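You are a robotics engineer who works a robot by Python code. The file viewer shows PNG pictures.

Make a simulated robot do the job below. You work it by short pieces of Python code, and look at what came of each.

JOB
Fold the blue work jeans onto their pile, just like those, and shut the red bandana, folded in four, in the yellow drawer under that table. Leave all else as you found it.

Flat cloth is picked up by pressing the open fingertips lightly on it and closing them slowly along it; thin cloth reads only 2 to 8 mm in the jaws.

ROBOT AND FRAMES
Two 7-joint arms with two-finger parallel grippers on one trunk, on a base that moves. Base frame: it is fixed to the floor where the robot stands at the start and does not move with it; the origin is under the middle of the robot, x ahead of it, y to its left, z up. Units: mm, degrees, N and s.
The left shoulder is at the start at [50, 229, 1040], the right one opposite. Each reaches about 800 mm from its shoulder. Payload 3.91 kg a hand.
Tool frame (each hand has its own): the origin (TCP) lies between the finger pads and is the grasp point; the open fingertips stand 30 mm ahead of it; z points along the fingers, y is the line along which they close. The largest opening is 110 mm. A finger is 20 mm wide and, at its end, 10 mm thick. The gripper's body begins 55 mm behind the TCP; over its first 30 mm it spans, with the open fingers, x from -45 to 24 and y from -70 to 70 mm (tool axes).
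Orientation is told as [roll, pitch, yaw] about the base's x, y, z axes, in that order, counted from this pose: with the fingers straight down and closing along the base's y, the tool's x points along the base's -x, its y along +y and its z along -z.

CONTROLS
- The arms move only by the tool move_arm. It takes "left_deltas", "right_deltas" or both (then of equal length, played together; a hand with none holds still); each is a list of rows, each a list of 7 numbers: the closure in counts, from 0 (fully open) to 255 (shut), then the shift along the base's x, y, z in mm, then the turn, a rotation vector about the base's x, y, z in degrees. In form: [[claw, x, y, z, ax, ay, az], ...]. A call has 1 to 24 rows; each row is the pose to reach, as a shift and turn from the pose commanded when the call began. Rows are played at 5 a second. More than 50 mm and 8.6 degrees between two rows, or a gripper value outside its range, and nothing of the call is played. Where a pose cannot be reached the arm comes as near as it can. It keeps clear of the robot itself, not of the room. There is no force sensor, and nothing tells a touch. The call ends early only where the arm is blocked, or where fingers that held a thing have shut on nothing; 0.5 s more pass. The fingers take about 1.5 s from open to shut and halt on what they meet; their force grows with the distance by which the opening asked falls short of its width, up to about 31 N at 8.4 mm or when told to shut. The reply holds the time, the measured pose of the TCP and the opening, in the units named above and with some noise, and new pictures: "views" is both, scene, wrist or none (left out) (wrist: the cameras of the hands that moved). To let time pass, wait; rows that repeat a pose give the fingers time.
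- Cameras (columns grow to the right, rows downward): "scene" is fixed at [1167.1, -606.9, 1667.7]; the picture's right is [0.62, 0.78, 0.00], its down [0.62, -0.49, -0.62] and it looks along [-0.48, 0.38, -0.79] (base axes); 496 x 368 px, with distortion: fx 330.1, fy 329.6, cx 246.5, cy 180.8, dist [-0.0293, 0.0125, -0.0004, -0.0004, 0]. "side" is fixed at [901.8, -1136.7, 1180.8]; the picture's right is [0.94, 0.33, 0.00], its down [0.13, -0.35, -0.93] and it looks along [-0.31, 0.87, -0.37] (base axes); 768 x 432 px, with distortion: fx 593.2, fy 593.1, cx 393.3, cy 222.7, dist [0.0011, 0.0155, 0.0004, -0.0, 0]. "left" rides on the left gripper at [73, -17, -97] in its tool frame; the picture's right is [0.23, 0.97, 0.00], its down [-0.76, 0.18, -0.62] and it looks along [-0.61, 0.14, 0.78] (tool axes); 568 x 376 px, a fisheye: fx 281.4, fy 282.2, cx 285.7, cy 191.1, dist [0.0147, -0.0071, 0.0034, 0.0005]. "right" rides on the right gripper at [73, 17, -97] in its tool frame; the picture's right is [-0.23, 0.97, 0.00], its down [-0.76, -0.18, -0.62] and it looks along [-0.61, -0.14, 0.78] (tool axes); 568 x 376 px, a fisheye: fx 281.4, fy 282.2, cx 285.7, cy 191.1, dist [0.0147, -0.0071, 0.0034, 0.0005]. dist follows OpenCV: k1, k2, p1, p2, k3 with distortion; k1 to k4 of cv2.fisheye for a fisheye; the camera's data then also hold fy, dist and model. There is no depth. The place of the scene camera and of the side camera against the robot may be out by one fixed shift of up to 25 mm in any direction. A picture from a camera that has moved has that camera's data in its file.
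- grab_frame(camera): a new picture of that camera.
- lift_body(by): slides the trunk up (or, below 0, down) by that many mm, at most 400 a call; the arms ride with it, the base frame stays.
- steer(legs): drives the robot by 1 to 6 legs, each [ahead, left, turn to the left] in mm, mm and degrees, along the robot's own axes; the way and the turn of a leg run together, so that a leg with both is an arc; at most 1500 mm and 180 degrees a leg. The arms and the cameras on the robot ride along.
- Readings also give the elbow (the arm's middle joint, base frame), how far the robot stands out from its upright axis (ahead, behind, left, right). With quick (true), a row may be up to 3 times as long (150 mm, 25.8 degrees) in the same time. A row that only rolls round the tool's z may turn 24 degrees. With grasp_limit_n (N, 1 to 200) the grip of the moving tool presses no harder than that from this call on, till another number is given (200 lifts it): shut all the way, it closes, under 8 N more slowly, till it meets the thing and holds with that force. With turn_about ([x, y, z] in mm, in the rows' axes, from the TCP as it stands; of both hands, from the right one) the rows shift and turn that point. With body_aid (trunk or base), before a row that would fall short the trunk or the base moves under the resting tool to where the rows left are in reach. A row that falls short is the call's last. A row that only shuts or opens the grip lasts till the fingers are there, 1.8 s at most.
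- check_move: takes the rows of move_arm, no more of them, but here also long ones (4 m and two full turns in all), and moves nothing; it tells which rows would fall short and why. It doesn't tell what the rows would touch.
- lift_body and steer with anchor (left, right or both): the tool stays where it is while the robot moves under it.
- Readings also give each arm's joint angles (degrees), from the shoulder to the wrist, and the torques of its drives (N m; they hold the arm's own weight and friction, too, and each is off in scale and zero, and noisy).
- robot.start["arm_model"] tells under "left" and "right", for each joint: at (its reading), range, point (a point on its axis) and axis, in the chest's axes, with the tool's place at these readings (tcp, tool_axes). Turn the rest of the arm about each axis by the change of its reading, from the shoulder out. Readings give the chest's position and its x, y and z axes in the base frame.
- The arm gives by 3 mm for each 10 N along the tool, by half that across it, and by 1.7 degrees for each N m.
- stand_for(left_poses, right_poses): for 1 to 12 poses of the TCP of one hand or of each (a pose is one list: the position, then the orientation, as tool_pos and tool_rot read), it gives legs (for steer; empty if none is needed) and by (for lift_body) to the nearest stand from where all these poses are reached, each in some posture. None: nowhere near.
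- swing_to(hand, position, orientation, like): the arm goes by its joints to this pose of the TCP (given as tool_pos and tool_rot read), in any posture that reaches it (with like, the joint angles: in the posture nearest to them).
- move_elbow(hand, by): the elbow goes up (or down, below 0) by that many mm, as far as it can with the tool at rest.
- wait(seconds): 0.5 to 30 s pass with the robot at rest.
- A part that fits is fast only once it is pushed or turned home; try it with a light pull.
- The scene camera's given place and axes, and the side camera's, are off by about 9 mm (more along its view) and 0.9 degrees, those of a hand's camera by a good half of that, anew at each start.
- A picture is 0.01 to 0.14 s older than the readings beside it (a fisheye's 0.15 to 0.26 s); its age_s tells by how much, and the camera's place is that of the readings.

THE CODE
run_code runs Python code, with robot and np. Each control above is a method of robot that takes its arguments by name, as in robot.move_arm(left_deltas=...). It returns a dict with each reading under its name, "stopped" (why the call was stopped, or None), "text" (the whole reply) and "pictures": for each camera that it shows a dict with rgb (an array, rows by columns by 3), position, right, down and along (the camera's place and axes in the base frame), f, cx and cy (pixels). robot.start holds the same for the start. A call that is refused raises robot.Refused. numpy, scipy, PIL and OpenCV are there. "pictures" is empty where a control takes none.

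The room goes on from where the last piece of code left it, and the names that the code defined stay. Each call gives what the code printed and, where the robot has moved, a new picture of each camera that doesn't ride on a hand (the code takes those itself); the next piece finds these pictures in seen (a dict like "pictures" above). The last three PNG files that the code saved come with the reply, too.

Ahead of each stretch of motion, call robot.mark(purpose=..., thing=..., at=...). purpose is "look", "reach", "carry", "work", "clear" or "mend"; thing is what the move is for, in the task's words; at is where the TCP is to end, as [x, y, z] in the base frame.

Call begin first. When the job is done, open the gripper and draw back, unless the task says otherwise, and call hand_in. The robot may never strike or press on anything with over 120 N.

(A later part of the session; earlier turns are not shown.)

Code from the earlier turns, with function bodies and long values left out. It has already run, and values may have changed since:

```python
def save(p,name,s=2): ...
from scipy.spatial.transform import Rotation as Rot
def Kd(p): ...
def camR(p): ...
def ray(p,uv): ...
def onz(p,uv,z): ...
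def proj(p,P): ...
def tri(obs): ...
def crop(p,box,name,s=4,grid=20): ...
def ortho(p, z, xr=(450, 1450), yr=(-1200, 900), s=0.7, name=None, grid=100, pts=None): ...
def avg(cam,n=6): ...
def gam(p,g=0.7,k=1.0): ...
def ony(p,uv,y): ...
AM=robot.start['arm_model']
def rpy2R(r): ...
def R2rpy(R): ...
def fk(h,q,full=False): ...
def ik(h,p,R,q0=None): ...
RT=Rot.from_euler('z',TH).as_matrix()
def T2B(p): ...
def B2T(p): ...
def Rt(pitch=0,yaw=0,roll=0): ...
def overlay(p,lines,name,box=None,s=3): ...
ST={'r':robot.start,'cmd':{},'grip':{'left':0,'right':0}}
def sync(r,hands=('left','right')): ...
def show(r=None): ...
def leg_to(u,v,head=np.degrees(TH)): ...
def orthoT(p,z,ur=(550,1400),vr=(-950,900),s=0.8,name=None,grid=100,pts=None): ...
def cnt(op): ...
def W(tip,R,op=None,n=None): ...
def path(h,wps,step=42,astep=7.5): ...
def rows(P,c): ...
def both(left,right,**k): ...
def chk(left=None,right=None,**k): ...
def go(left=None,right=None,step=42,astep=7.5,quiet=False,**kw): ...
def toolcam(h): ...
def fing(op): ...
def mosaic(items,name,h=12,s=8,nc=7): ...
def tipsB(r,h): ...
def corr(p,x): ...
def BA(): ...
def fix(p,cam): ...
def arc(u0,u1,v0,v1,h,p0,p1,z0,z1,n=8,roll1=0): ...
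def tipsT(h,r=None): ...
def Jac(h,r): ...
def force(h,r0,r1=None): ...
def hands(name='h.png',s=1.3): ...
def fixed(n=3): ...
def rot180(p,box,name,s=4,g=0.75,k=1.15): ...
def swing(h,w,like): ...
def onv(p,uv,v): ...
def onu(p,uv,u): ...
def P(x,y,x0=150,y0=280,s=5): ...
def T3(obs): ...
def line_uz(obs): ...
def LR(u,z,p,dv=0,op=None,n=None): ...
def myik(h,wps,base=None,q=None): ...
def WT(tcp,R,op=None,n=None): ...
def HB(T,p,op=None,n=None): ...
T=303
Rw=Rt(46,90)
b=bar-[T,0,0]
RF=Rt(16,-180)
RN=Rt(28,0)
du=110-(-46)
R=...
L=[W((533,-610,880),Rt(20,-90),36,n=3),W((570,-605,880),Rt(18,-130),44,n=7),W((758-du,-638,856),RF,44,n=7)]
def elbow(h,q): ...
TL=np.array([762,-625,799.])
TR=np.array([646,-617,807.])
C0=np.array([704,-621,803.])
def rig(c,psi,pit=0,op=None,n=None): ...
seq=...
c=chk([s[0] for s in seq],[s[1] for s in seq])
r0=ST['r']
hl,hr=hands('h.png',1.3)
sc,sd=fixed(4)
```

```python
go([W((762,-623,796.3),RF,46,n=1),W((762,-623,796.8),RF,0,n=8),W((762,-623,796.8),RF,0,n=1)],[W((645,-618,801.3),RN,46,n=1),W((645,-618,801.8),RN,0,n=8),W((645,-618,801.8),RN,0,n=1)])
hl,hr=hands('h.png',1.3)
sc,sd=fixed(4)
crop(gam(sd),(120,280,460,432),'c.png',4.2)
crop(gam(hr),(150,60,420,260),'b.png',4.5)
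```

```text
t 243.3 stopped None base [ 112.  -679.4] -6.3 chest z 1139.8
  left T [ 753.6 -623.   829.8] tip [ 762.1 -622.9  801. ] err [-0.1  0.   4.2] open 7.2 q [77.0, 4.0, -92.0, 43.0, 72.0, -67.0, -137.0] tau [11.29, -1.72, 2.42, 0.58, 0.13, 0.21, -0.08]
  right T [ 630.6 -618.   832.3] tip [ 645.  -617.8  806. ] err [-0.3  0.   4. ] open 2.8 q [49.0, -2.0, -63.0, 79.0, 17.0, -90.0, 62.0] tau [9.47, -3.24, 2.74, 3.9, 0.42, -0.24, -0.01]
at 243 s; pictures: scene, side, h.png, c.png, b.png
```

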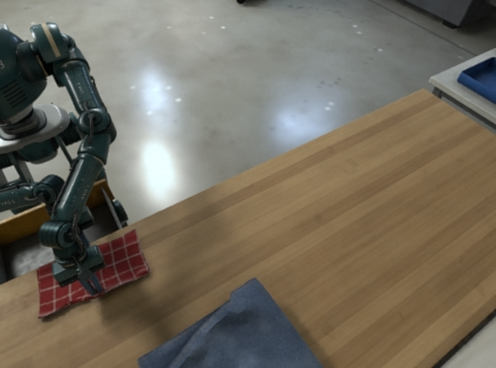

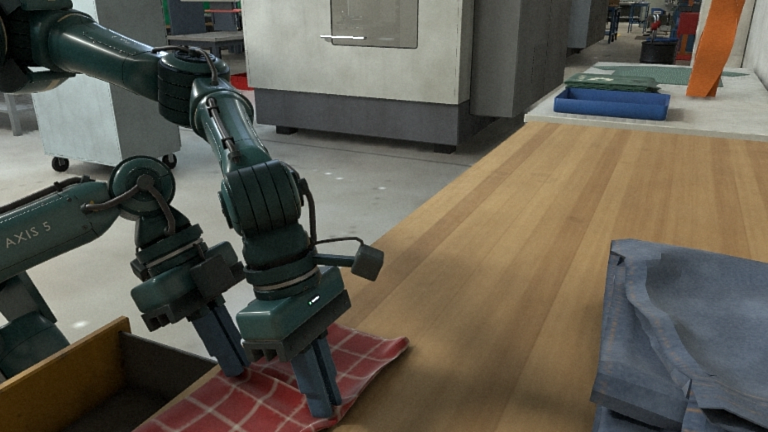

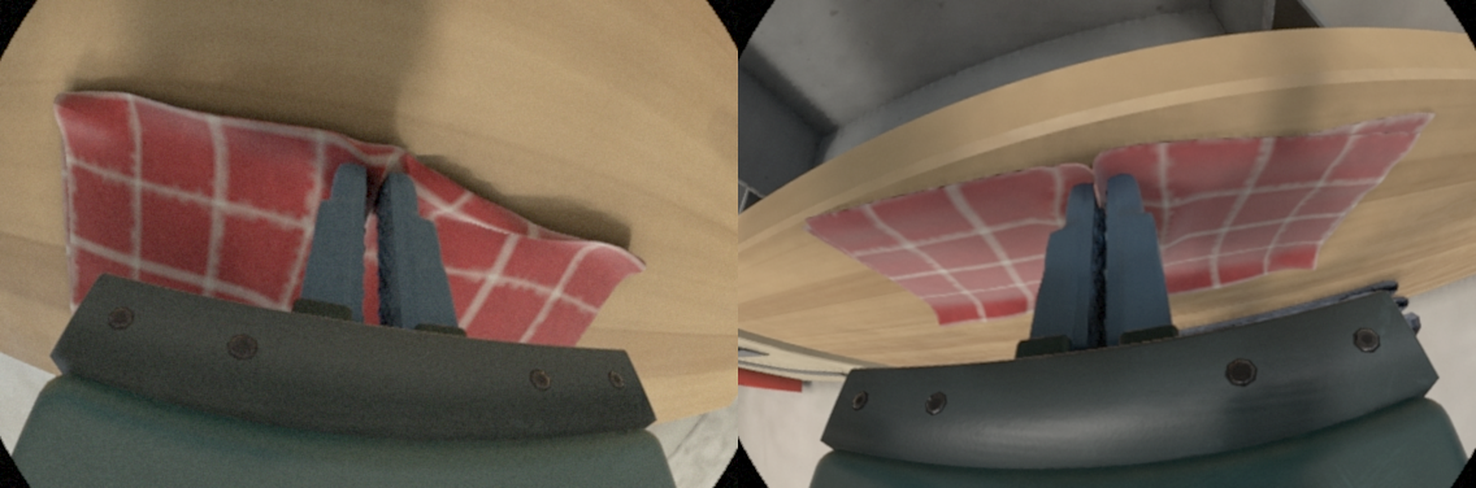

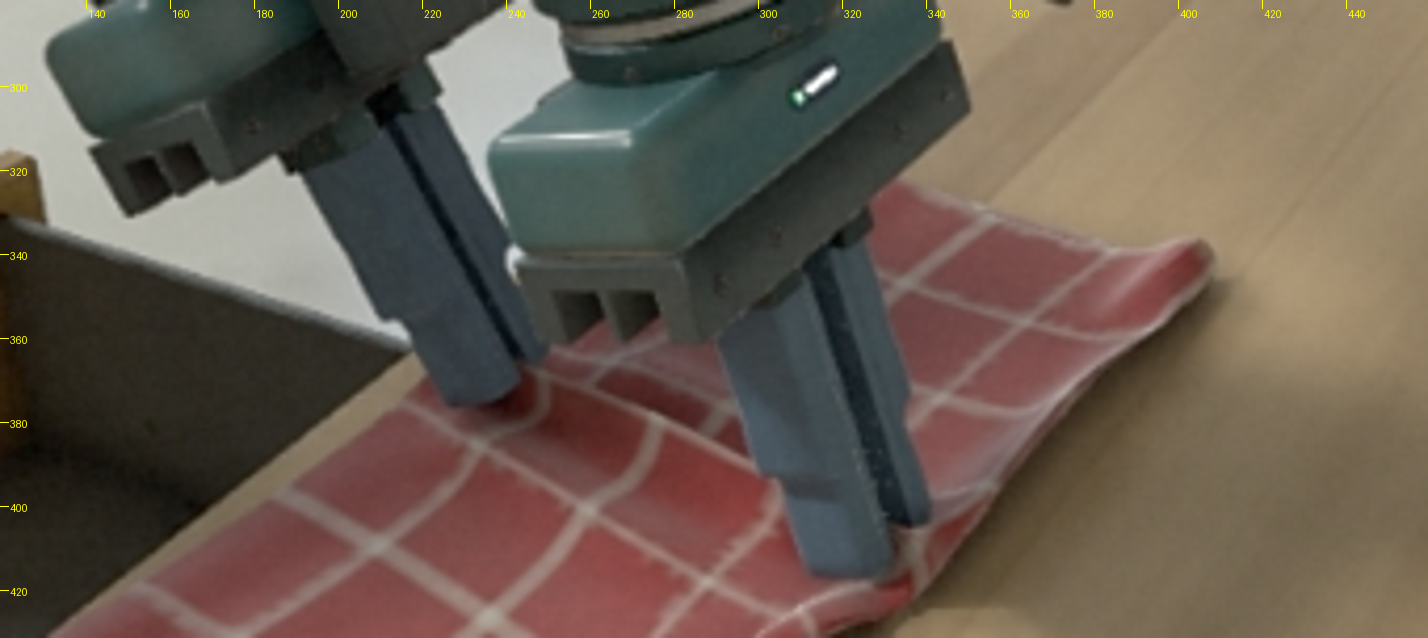

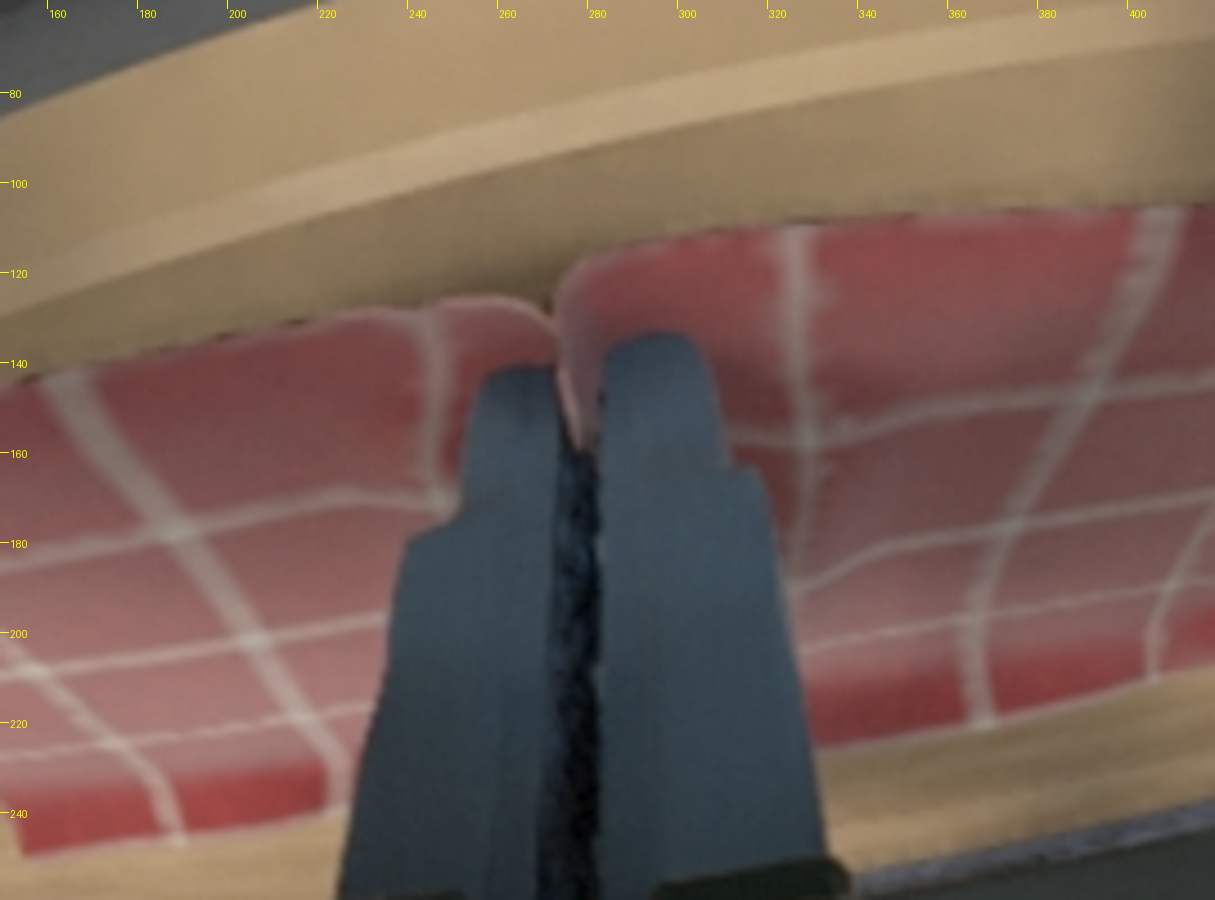

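```python
TL=np.array([762,-623,801.]);TR=np.array([645,-618,806.]);C0=(TL+TR)/2
robot.mark(purpose='work',thing='red bandana',at=[round(float(x)) for x in rig((700,-621,968),0)[1]['p']])
seq=[rig(C0+[0,0,12],0,n=1),rig(C0+[0,0,55],0,n=2)]
r=go([s[0] for s in seq],[s[1] for s in seq])
hl,hr=hands('h.png',1.3)
sc,sd=fixed(2)
crop(gam(sd),(120,230,460,432),'c.png',4.2)
```

```text
t 245.1 stopped None base [ 112.  -679.4] -6.3 chest z 1139.7
  left T [ 753.3 -622.5  884.3] tip [ 761.5 -622.5  855.4] err [-0.4  0.5 -0.5] open 1.8 q [82.0, 6.0, -90.0, 49.0, 73.0, -73.0, -135.0] tau [15.96, -1.04, 4.46, 0.26, -0.42, 0.44, -0.1]
  right T [ 630.6 -617.8  886.5] tip [ 644.7 -617.8  860. ] err [-0.3  0.2 -1. ] open 2.8 q [54.0, -3.0, -60.0, 82.0, 21.0, -98.0, 61.0] tau [12.89, -4.73, 3.82, 5.53, 0.04, 0.0, 0.04]
at 245 s; pictures: scene, side, h.png, c.png
```

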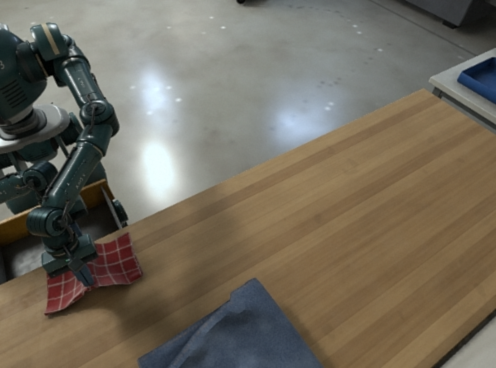

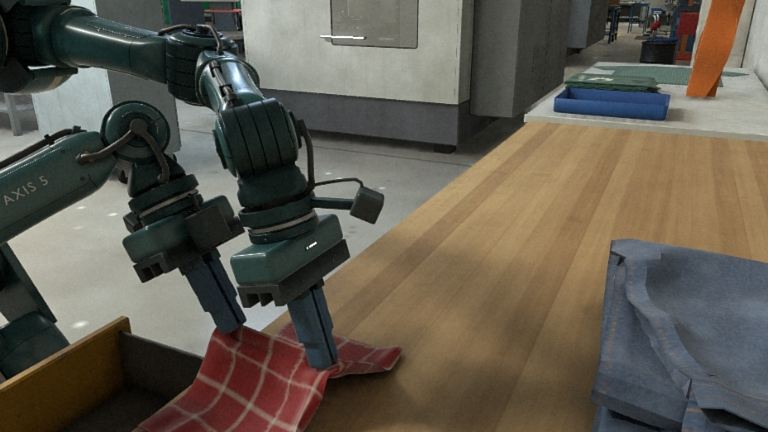

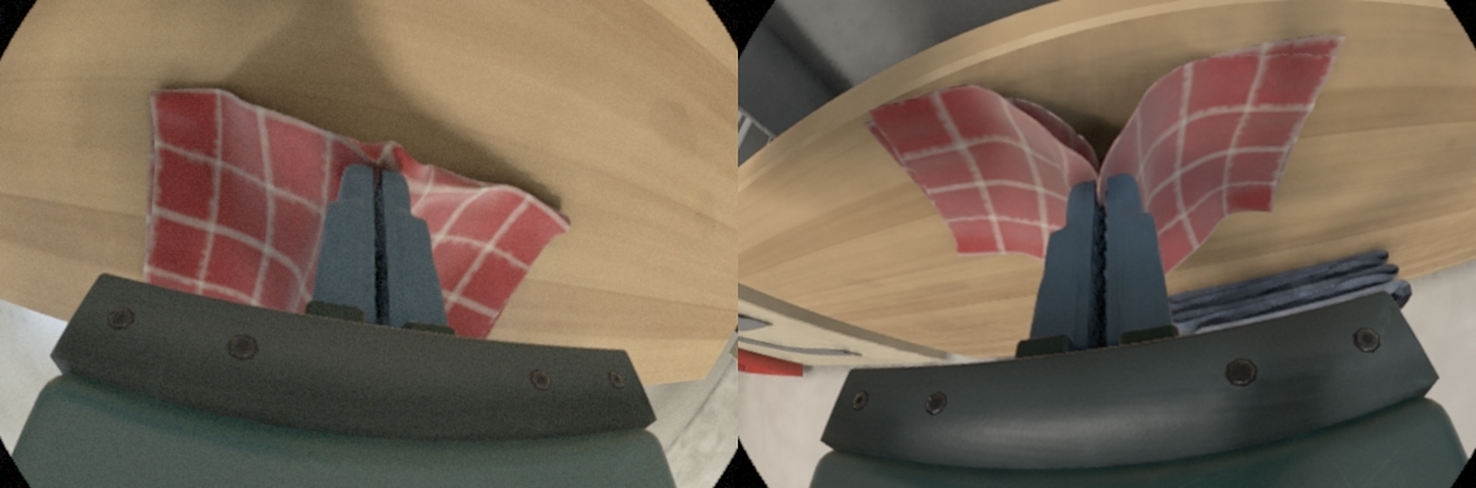

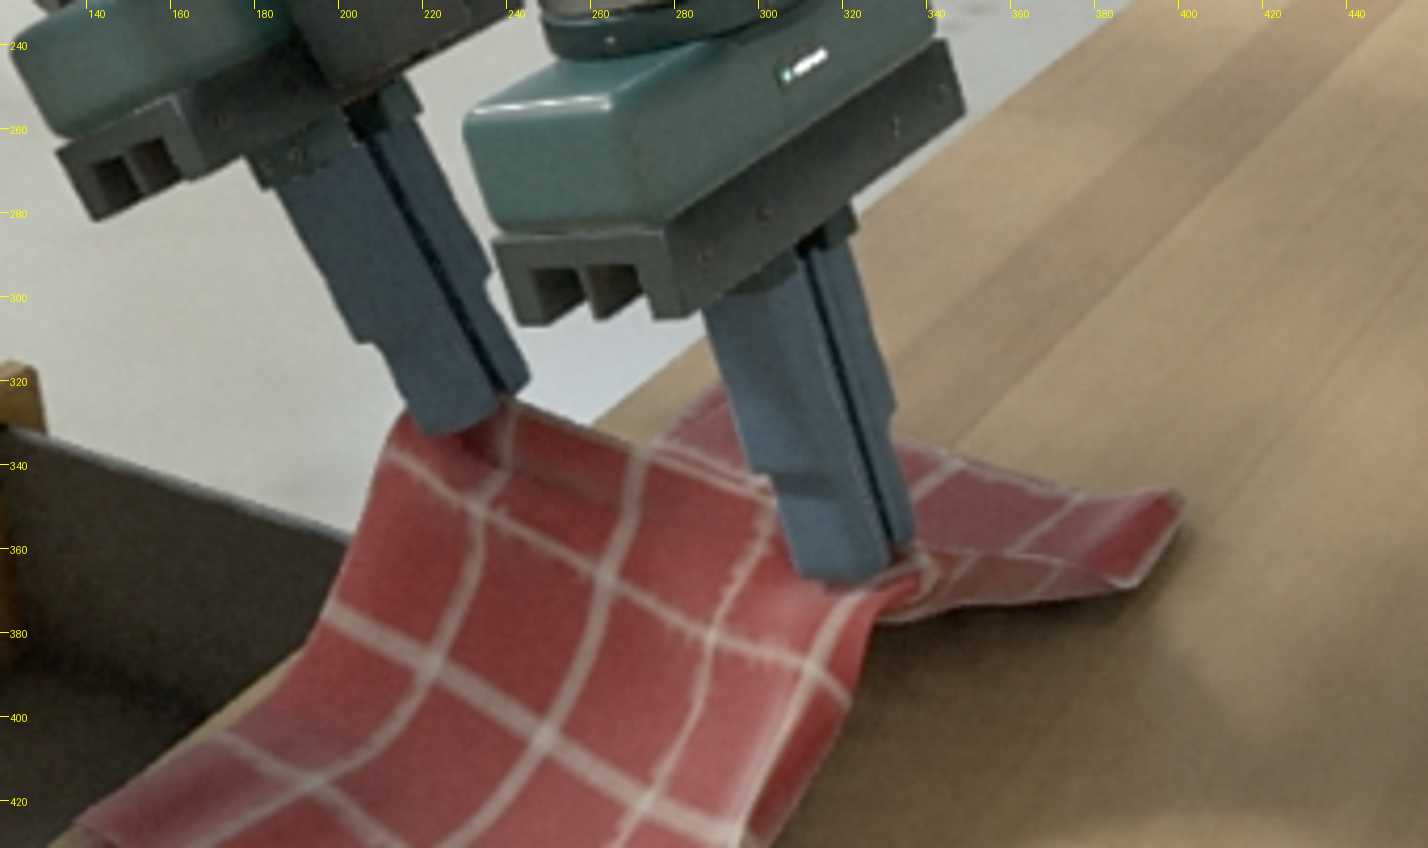

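```python
seq=[rig((700,-621,968),0,n=4)]
r=go([s[0] for s in seq],[s[1] for s in seq])
hl,hr=hands('h.png',1.3)
sc,sd=fixed(3)
crop(gam(sd),(120,170,460,432),'c.png',4)
```

```text
t 246.4 stopped None base [ 111.9 -679.5] -6.3 chest z 1139.5
  left T [ 750.1 -623.7  994.3] tip [ 758.3 -623.6  965.4] err [-0.1 -0.2 -0. ] open 1.8 q [92.0, 8.0, -86.0, 52.0, 78.0, -83.0, -135.0] tau [15.68, -0.93, 4.51, -0.69, -0.52, 0.51, -0.09]
  right T [ 626.9 -618.6  996.4] tip [ 640.9 -618.6  969.9] err [-0.6 -0.1 -0.6] open 2.8 q [63.0, -6.0, -53.0, 86.0, 26.0, -111.0, 58.0] tau [13.79, -3.78, 4.35, 4.69, 0.02, -0.01, 0.0]
at 247 s; pictures: scene, side, h.png, c.png
```

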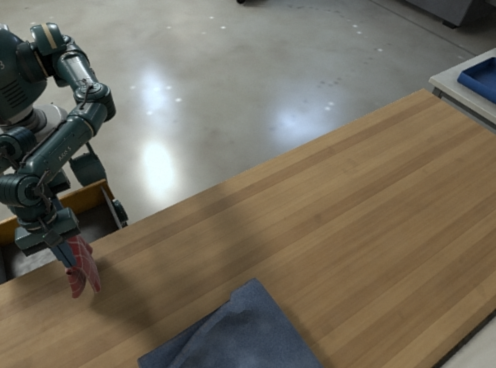

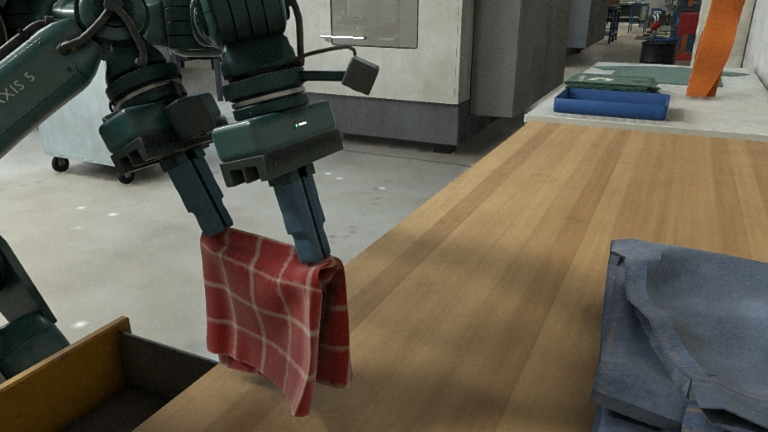

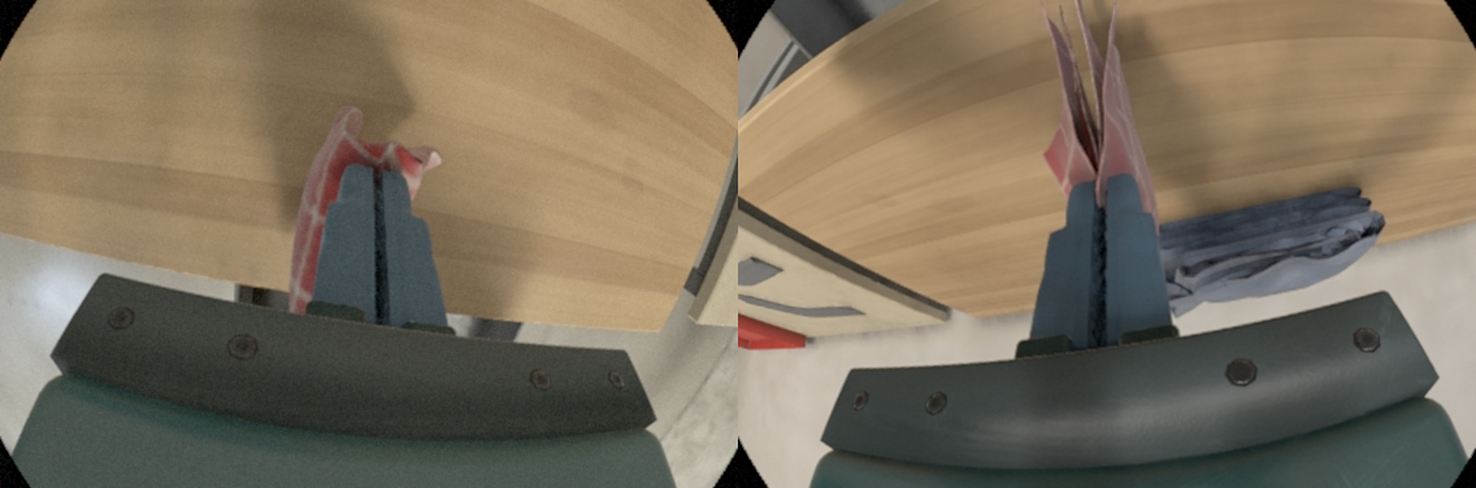

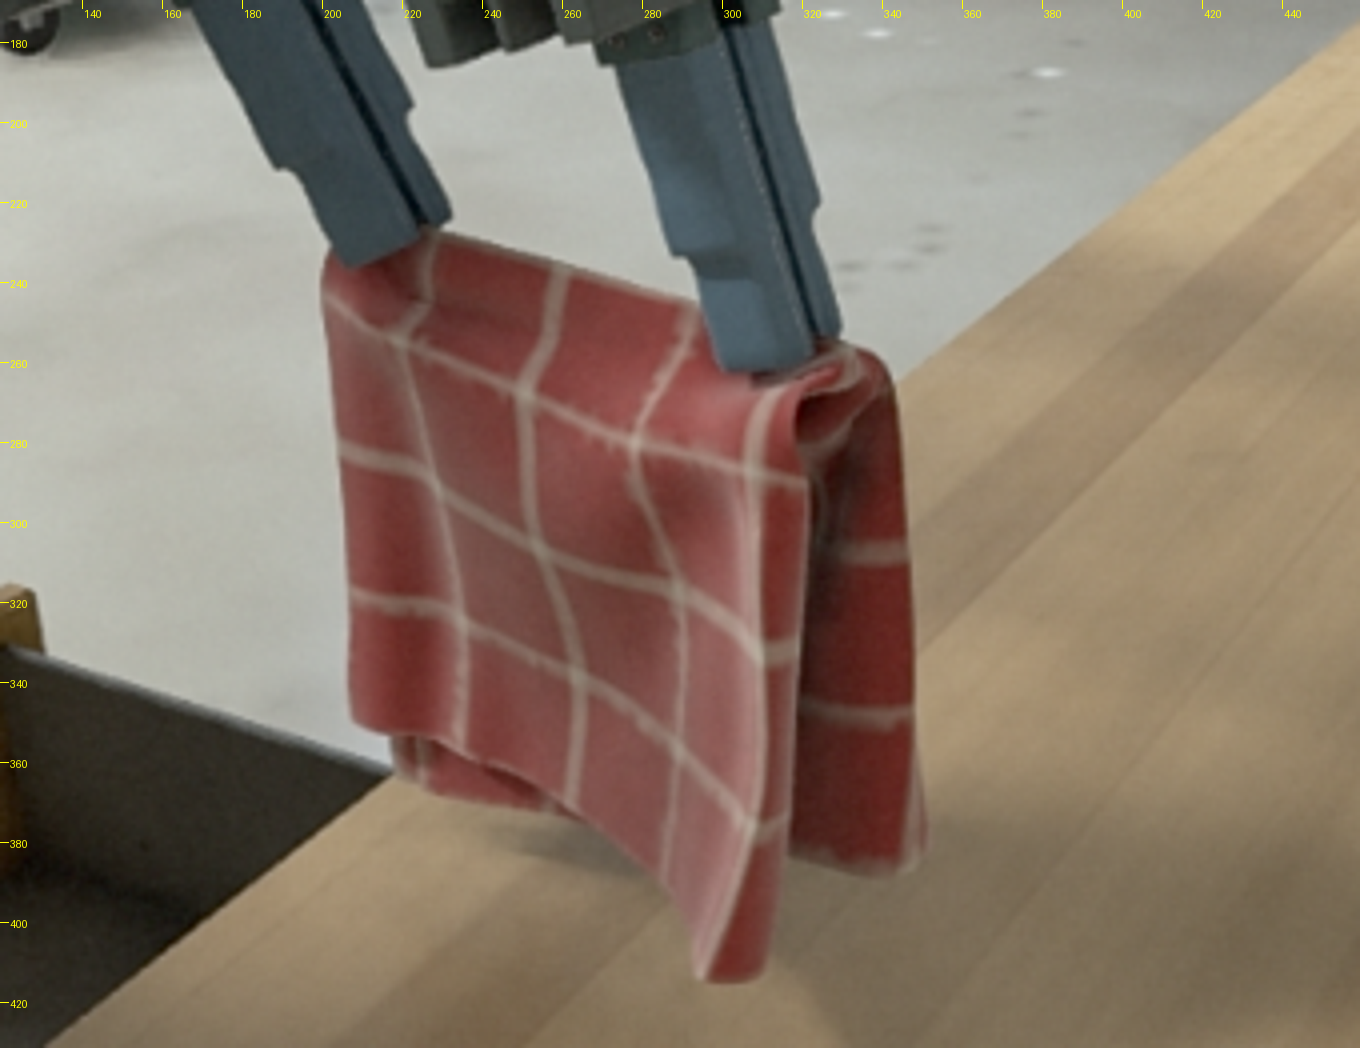

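```python
print(onv(sd,np.array([296.,415]),-645),onv(sd,np.array([345.,388]),-600),onv(sd,np.array([208.,350]),-630),onv(sd,np.array([222.,365]),-620))
seq=[rig((640,-640,970),30,n=5),rig((582,-665,966),65,n=5),rig((556,-682,950),92.4,n=4),rig((566,-685,880),92.4,2,n=2),rig((580,-685,825),92.4,4,n=2)]
L=[s[0] for s in seq];R=[s[1] for s in seq]
c=chk(L,R)
if 'short' not in c['text']:
    robot.mark(purpose='carry',thing='red bandana',at=[round(float(x)) for x in rig((428,-685,650),92.4,14)[1]['p']])
    r=go(L,R)
    hl,hr=hands('h.png',1.3)
    sc,sd=fixed(3)
    crop(gam(sd),(0,170,340,432),'c.png',4)
    crop(gam(sc),(0,150,160,310),'b.png',6)
```

```text
[ 740. -645.  806.] [ 769. -600.  817.] [ 620. -630.  837.] [ 627. -620.  814.]
18 rows: every row is in reach
t 252.9 stopped None base [ 112.  -679.4] -6.3 chest z 1138.5
  left T [ 577.8 -634.2  851.4] tip [ 579.3 -625.9  822.6] err [-0.6  0.5  0.1] open 1.9 q [87.0, 10.0, -106.0, 83.0, 82.0, -88.0, -12.0] tau [13.66, -0.49, 5.36, -0.64, -0.15, -0.47, -0.11]
  right T [ 578.2 -757.   854.5] tip [ 579.4 -742.9  828. ] err [-0.5  0.7  0.5] open 2.8 q [48.0, 33.0, -54.0, 98.0, 73.0, -79.0, -42.0] tau [12.99, 0.68, 5.4, 4.25, 0.3, 0.23, 0.02]
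at 254 s; pictures: scene, side, h.png, c.png, b.png
```

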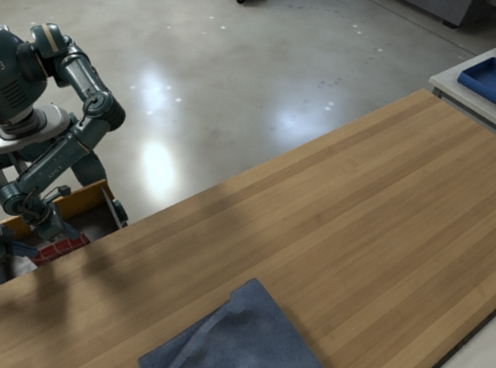

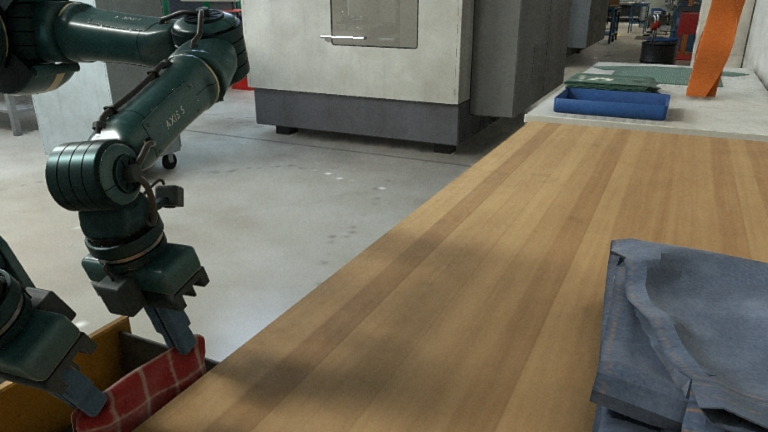

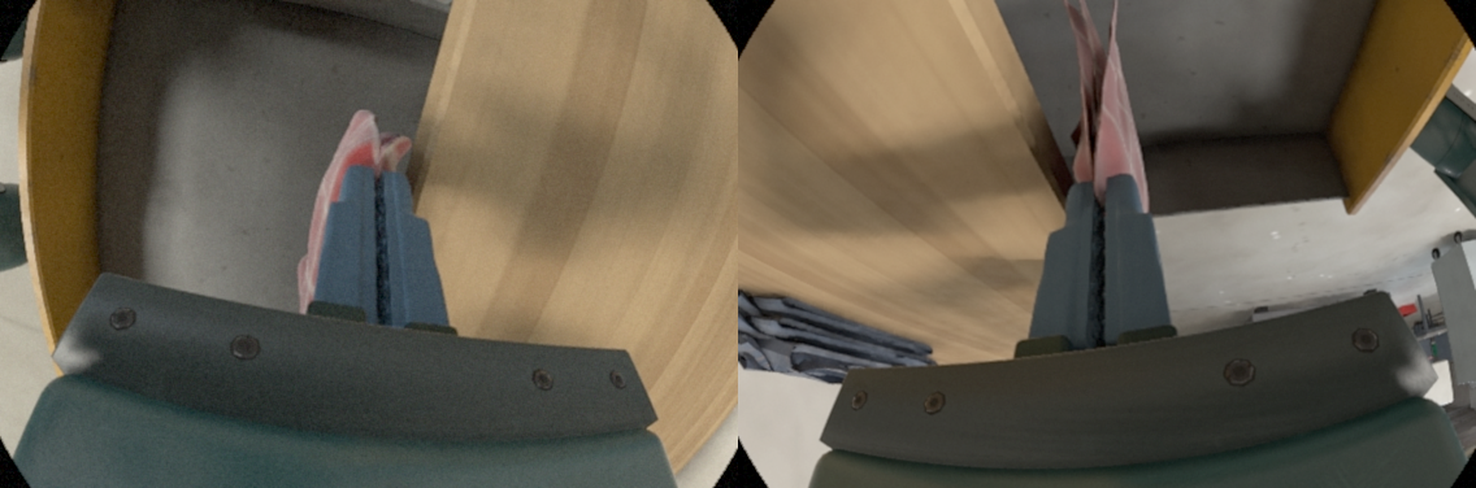

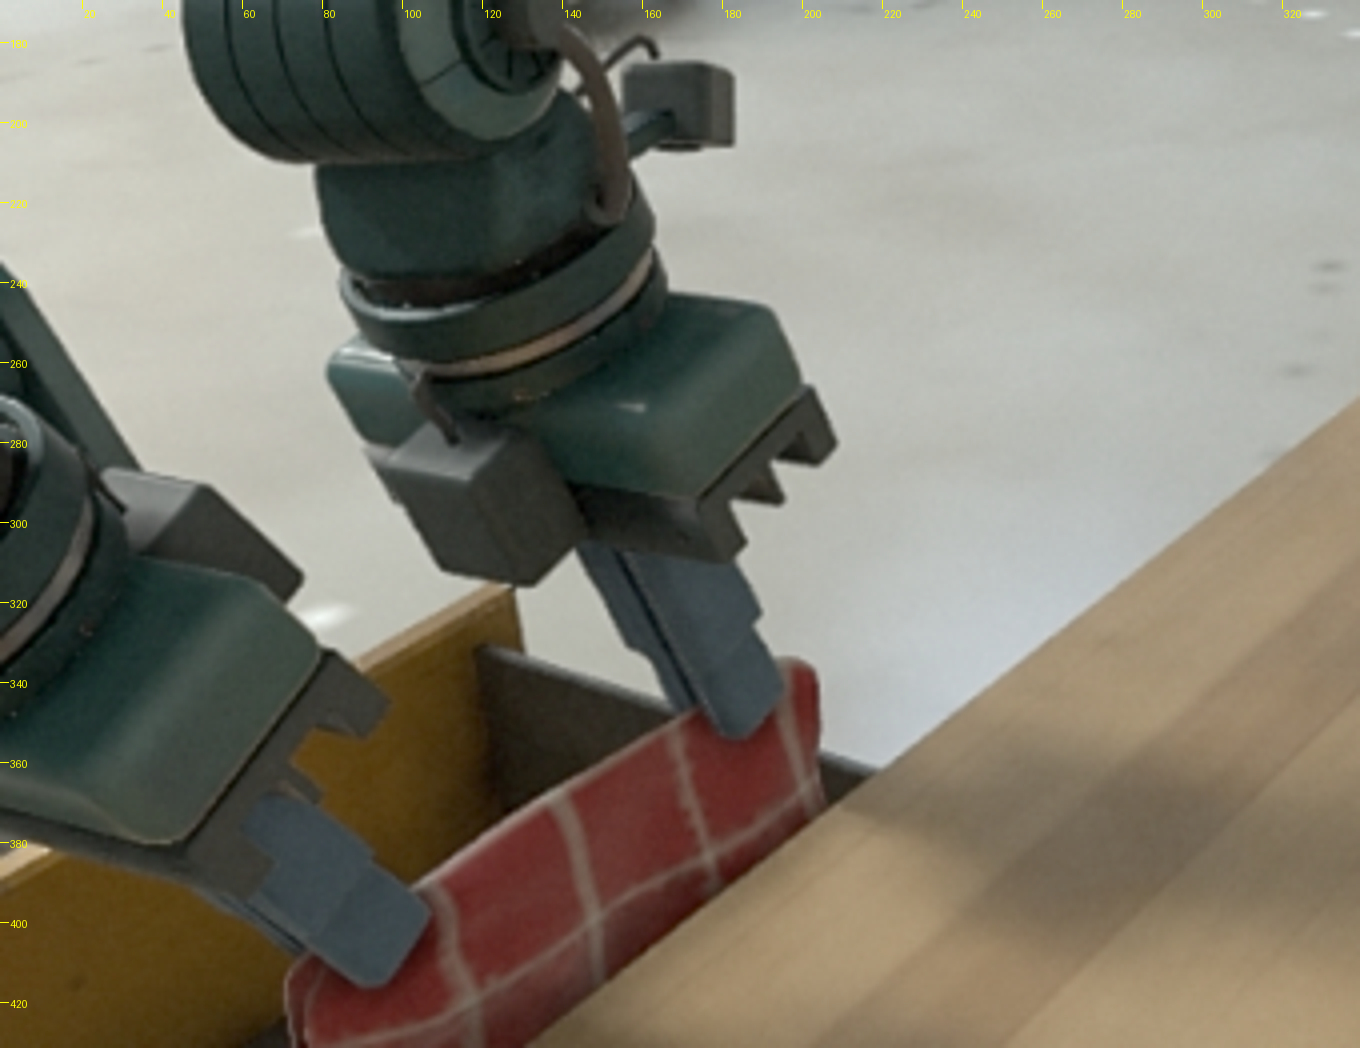

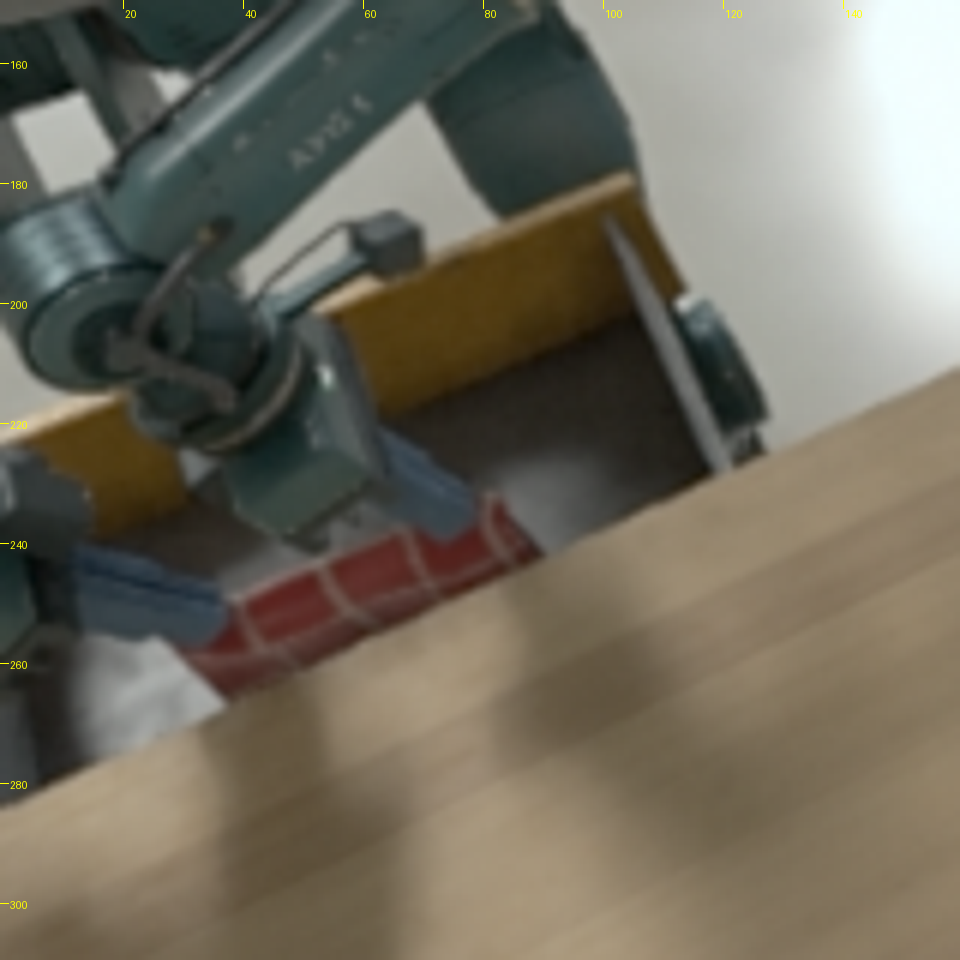

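```python
al=fix(avg('left',8),'left');ar=fix(avg('right',8),'right')
def bright(p,g=0.5):
    q=dict(p);a=np.asarray(p['rgb']).astype(float)/255;q['rgb']=np.clip(255*(a/np.percentile(a,97))**g,0,255);return q
crop(bright(ar),(240,0,568,200),'a.png',4)
crop(bright(al),(0,0,360,280),'b.png',3.6)
print('floor left corner',T3([(ar,(454,103)),(sc,(105,201))]))
print('front top-left',T3([(ar,(473,164)),(sc,(104.5,179.5)),(sd,(127.5,317))]))
print('floor/front line',line_uz([(al,(77,100)),(al,(75,180)),(ar,(468,50)),(ar,(482,15)),(sc,(85,209.5))]))
print('floor/left wall',[onv(p,np.array(uv,float),-528) for p,uv in ((ar,(380,105)),(ar,(330,110)),(al,(250,8)),(al,(330,28)))])
```

```text
floor left corner (array([ 333.2, -531.5,  632.2]), [0.4, 0.4])
front top-left (array([ 320.4, -496.5,  727.8]), [2.3, 2.4, 3.1])
floor/front line (array([340.5, 631.7]), array([-0.7, -2. ,  5.4,  3.5, -6.3]))
floor/left wall [array([ 458., -528.,  625.]), array([ 537., -528.,  626.]), array([ 537., -528.,  661.]), array([ 621., -528.,  672.])]
at 254 s; pictures: a.png, b.png
```

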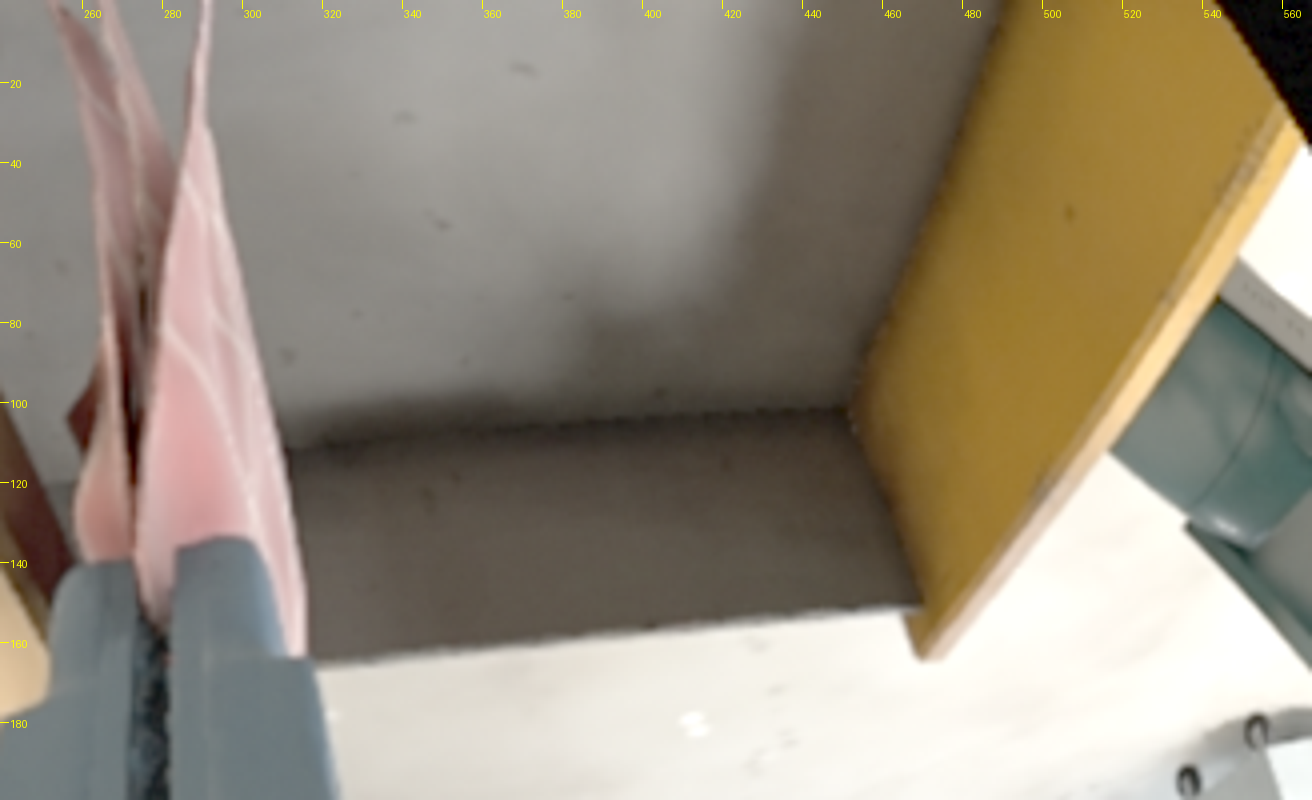

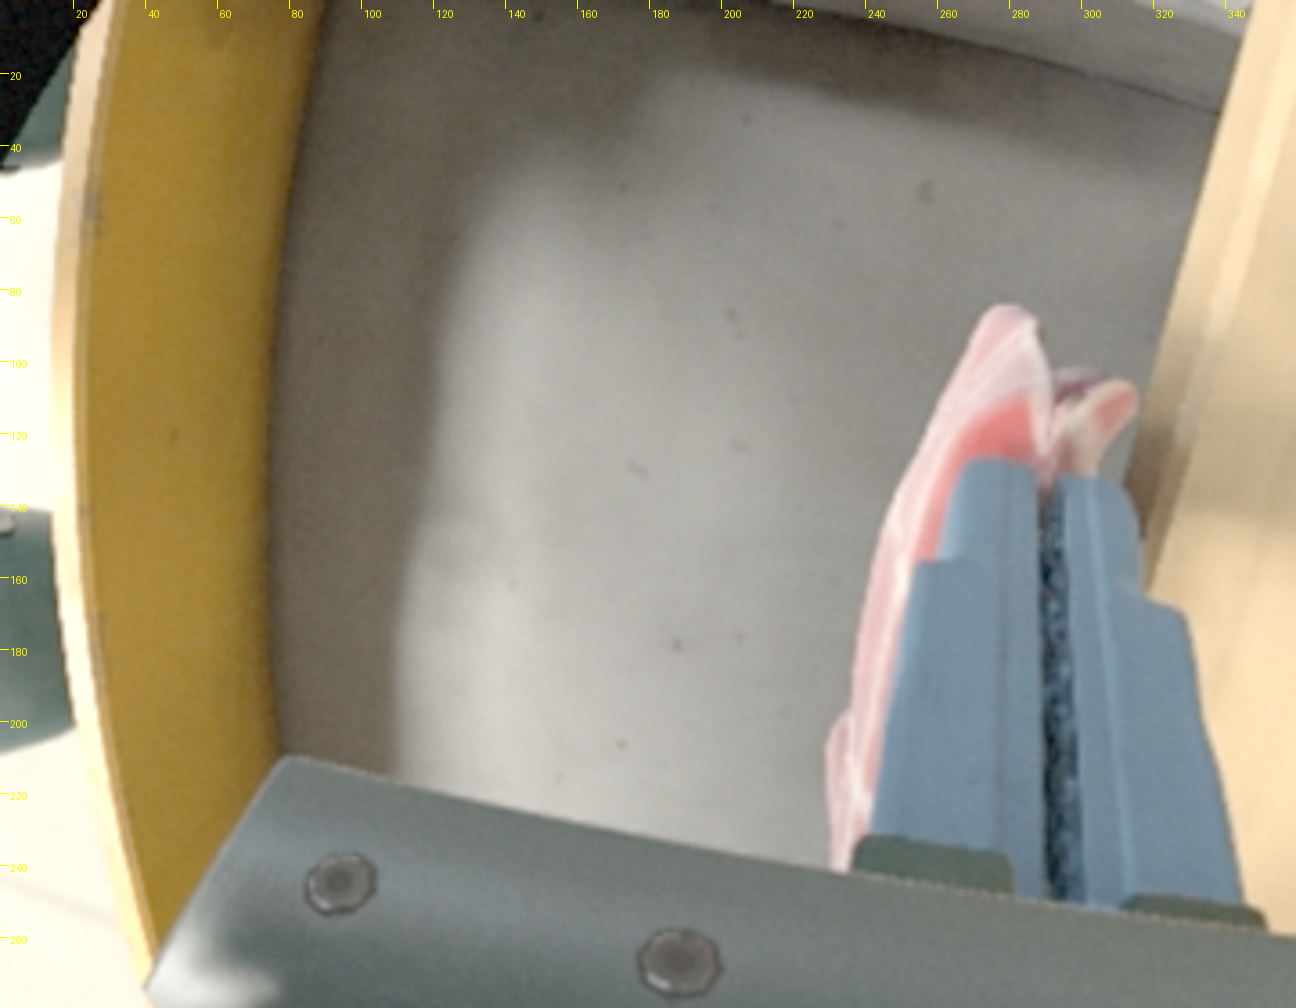

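```python
for a,b_ in [((176,129.3),(370.3,16.5)),((204.5,123.3),(340,28.5)),((202.3,87),(350,55)),((256.3,53),(311.5,88))]:
    print(T3([(al,a),(ar,b_)]))
def body_pts(w):
    R=RT.T@w['R'];p=B2T(w['p'])
    pts=[(x,y,z) for x in (-45,24) for y in (-70,70) for z in np.linspace(-55,-125,8)]
    pts+=[(x,y,z) for x in (-85,-45) for y in (-25,25) for z in (-70,-125)]
    pts+=[(73+x,y,-97+z) for x in (-22,22) for y in (-40,40) for z in (-25,20)]
    return p+np.array(pts)@R.T
F=632
seq=[rig((584,-685,F+162),92.4,4,n=2),rig((556,-685,F+140),92.4,6,n=2),rig((503,-685,F+100),92.4,9,n=3),rig((458,-685,F+52),92.4,12,n=3),rig((434,-685,F+22),92.4,13,n=2),rig((428,-685,F+14),92.4,13,n=1)]
for s in seq:
    out=[]
    for w in s:
        P_=body_pts(w);low=P_[P_[:,2]<742];tb=P_[P_[:,0]>600]
        out.append(('min u below rim',low[:,0].min().round() if len(low) else None,'v',(low[:,1].min().round(),low[:,1].max().round()) if len(low) else None,'min z over table',tb[:,2].min().round() if len(tb) else None,'minz',P_[:,2].min().round()))
    print(out)
c=chk([s[0] for s in seq],[s[1] for s in seq])
```

```text
(array([ 480. , -681.4,  615.7]), [1.4, 1.4])
(array([ 515.4, -667.2,  615.8]), [2.0, 2.0])
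(array([ 503.7, -623.6,  615.4]), [1.7, 1.7])
(array([ 558.1, -570.2,  615.7]), [2.2, 2.2])
[('min u below rim', None, 'v', None, 'min z over table', np.float64(866.0), 'minz', np.float64(856.0)), ('min u below rim', None, 'v', None, 'min z over table', np.float64(849.0), 'minz', np.float64(844.0))]
[('min u below rim', None, 'v', None, 'min z over table', np.float64(846.0), 'minz', np.float64(831.0)), ('min u below rim', None, 'v', None, 'min z over table', np.float64(846.0), 'minz', np.float64(821.0))]
[('min u below rim', None, 'v', None, 'min z over table', None, 'minz', np.float64(787.0)), ('min u below rim', None, 'v', None, 'min z over table', None, 'minz', np.float64(778.0))]
[('min u below rim', np.float64(378.0), 'v', (np.float64(-696.0), np.float64(-696.0)), 'min z over table', None, 'minz', np.float64(735.0)), ('min u below rim', np.float64(379.0), 'v', (np.float64(-879.0), np.float64(-808.0)), 'min z over table', None, 'minz', np.float64(728.0))]
[('min u below rim', np.float64(342.0), 'v', (np.float64(-737.0), np.float64(-630.0)), 'min z over table', None, 'minz', np.float64(704.0)), ('min u below rim', np.float64(344.0), 'v', (np.float64(-900.0), np.float64(-747.0)), 'min z over table', None, 'minz', np.float64(697.0))]
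[('min u below rim', np.float64(336.0), 'v', (np.float64(-737.0), np.float64(-630.0)), 'min z over table', None, 'minz', np.float64(696.0)), ('min u below rim', np.float64(336.0), 'v', (np.float64(-900.0), np.float64(-747.0)), 'min z over table', None, 'minz', np.float64(689.0))]
13 rows: every row is in reach
at 254 s; pictures: scene, side
```

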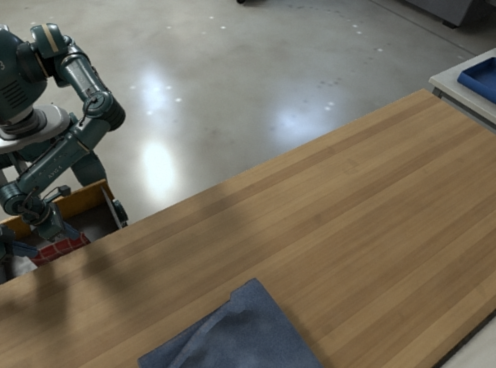

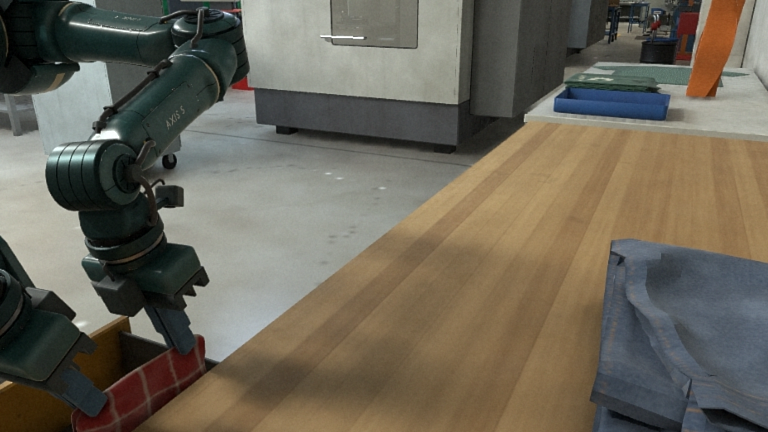

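```python
F=630
seq=[rig((585,-668,F+162),92.4,4,n=2),rig((560,-660,F+141),92.4,5,n=2),rig((508,-660,F+104),92.4,6,n=3),rig((462,-660,F+56),92.4,7,n=3),rig((438,-660,F+25),92.4,7,n=2),rig((432,-660,F+17),92.4,7,n=1)]
for w in seq[-1]:
    P_=body_pts(w);low=P_[P_[:,2]<742];print(low[:,0].min().round(),low[:,1].min().round(),low[:,1].max().round())
L=[s[0] for s in seq];R=[s[1] for s in seq]
c=chk(L,R)
if 'short' not in c['text']:
    r=go(L,R)
    hl,hr=hands('h.png',1.3)
    al=fix(avg('left',6),'left');ar=fix(avg('right',6),'right')
    save(np.hstack([bright(al,0.7)['rgb'],bright(ar,0.7)['rgb']]),'h.png',1.4)
    sc,sd=fixed(3)
    crop(gam(sc),(0,150,160,310),'b.png',6)
```

```text
351.0 -712.0 -599.0
351.0 -875.0 -722.0
13 rows: every row is in reach
t 256.5 stopped None base [ 112.  -679.4] -6.3 chest z 1140.3
  left T [ 428.4 -610.1  673.2] tip [ 431.4 -601.8  644.5] err [-0.5 -0.3  0. ] open 1.9 q [67.0, 11.0, -121.0, 97.0, 56.0, -78.0, 15.0] tau [9.52, -1.11, 4.32, 2.5, 0.0, -0.35, -0.09]
  right T [ 428.4 -732.2  675.7] tip [ 431.  -718.2  649.3] err [-0.9  0.4 -0.2] open 2.6 q [21.0, 36.0, -67.0, 106.0, 44.0, -55.0, -36.0] tau [7.18, 0.56, 3.4, 6.01, 0.21, 0.33, -0.03]
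at 257 s; pictures: scene, side, h.png, b.png
```

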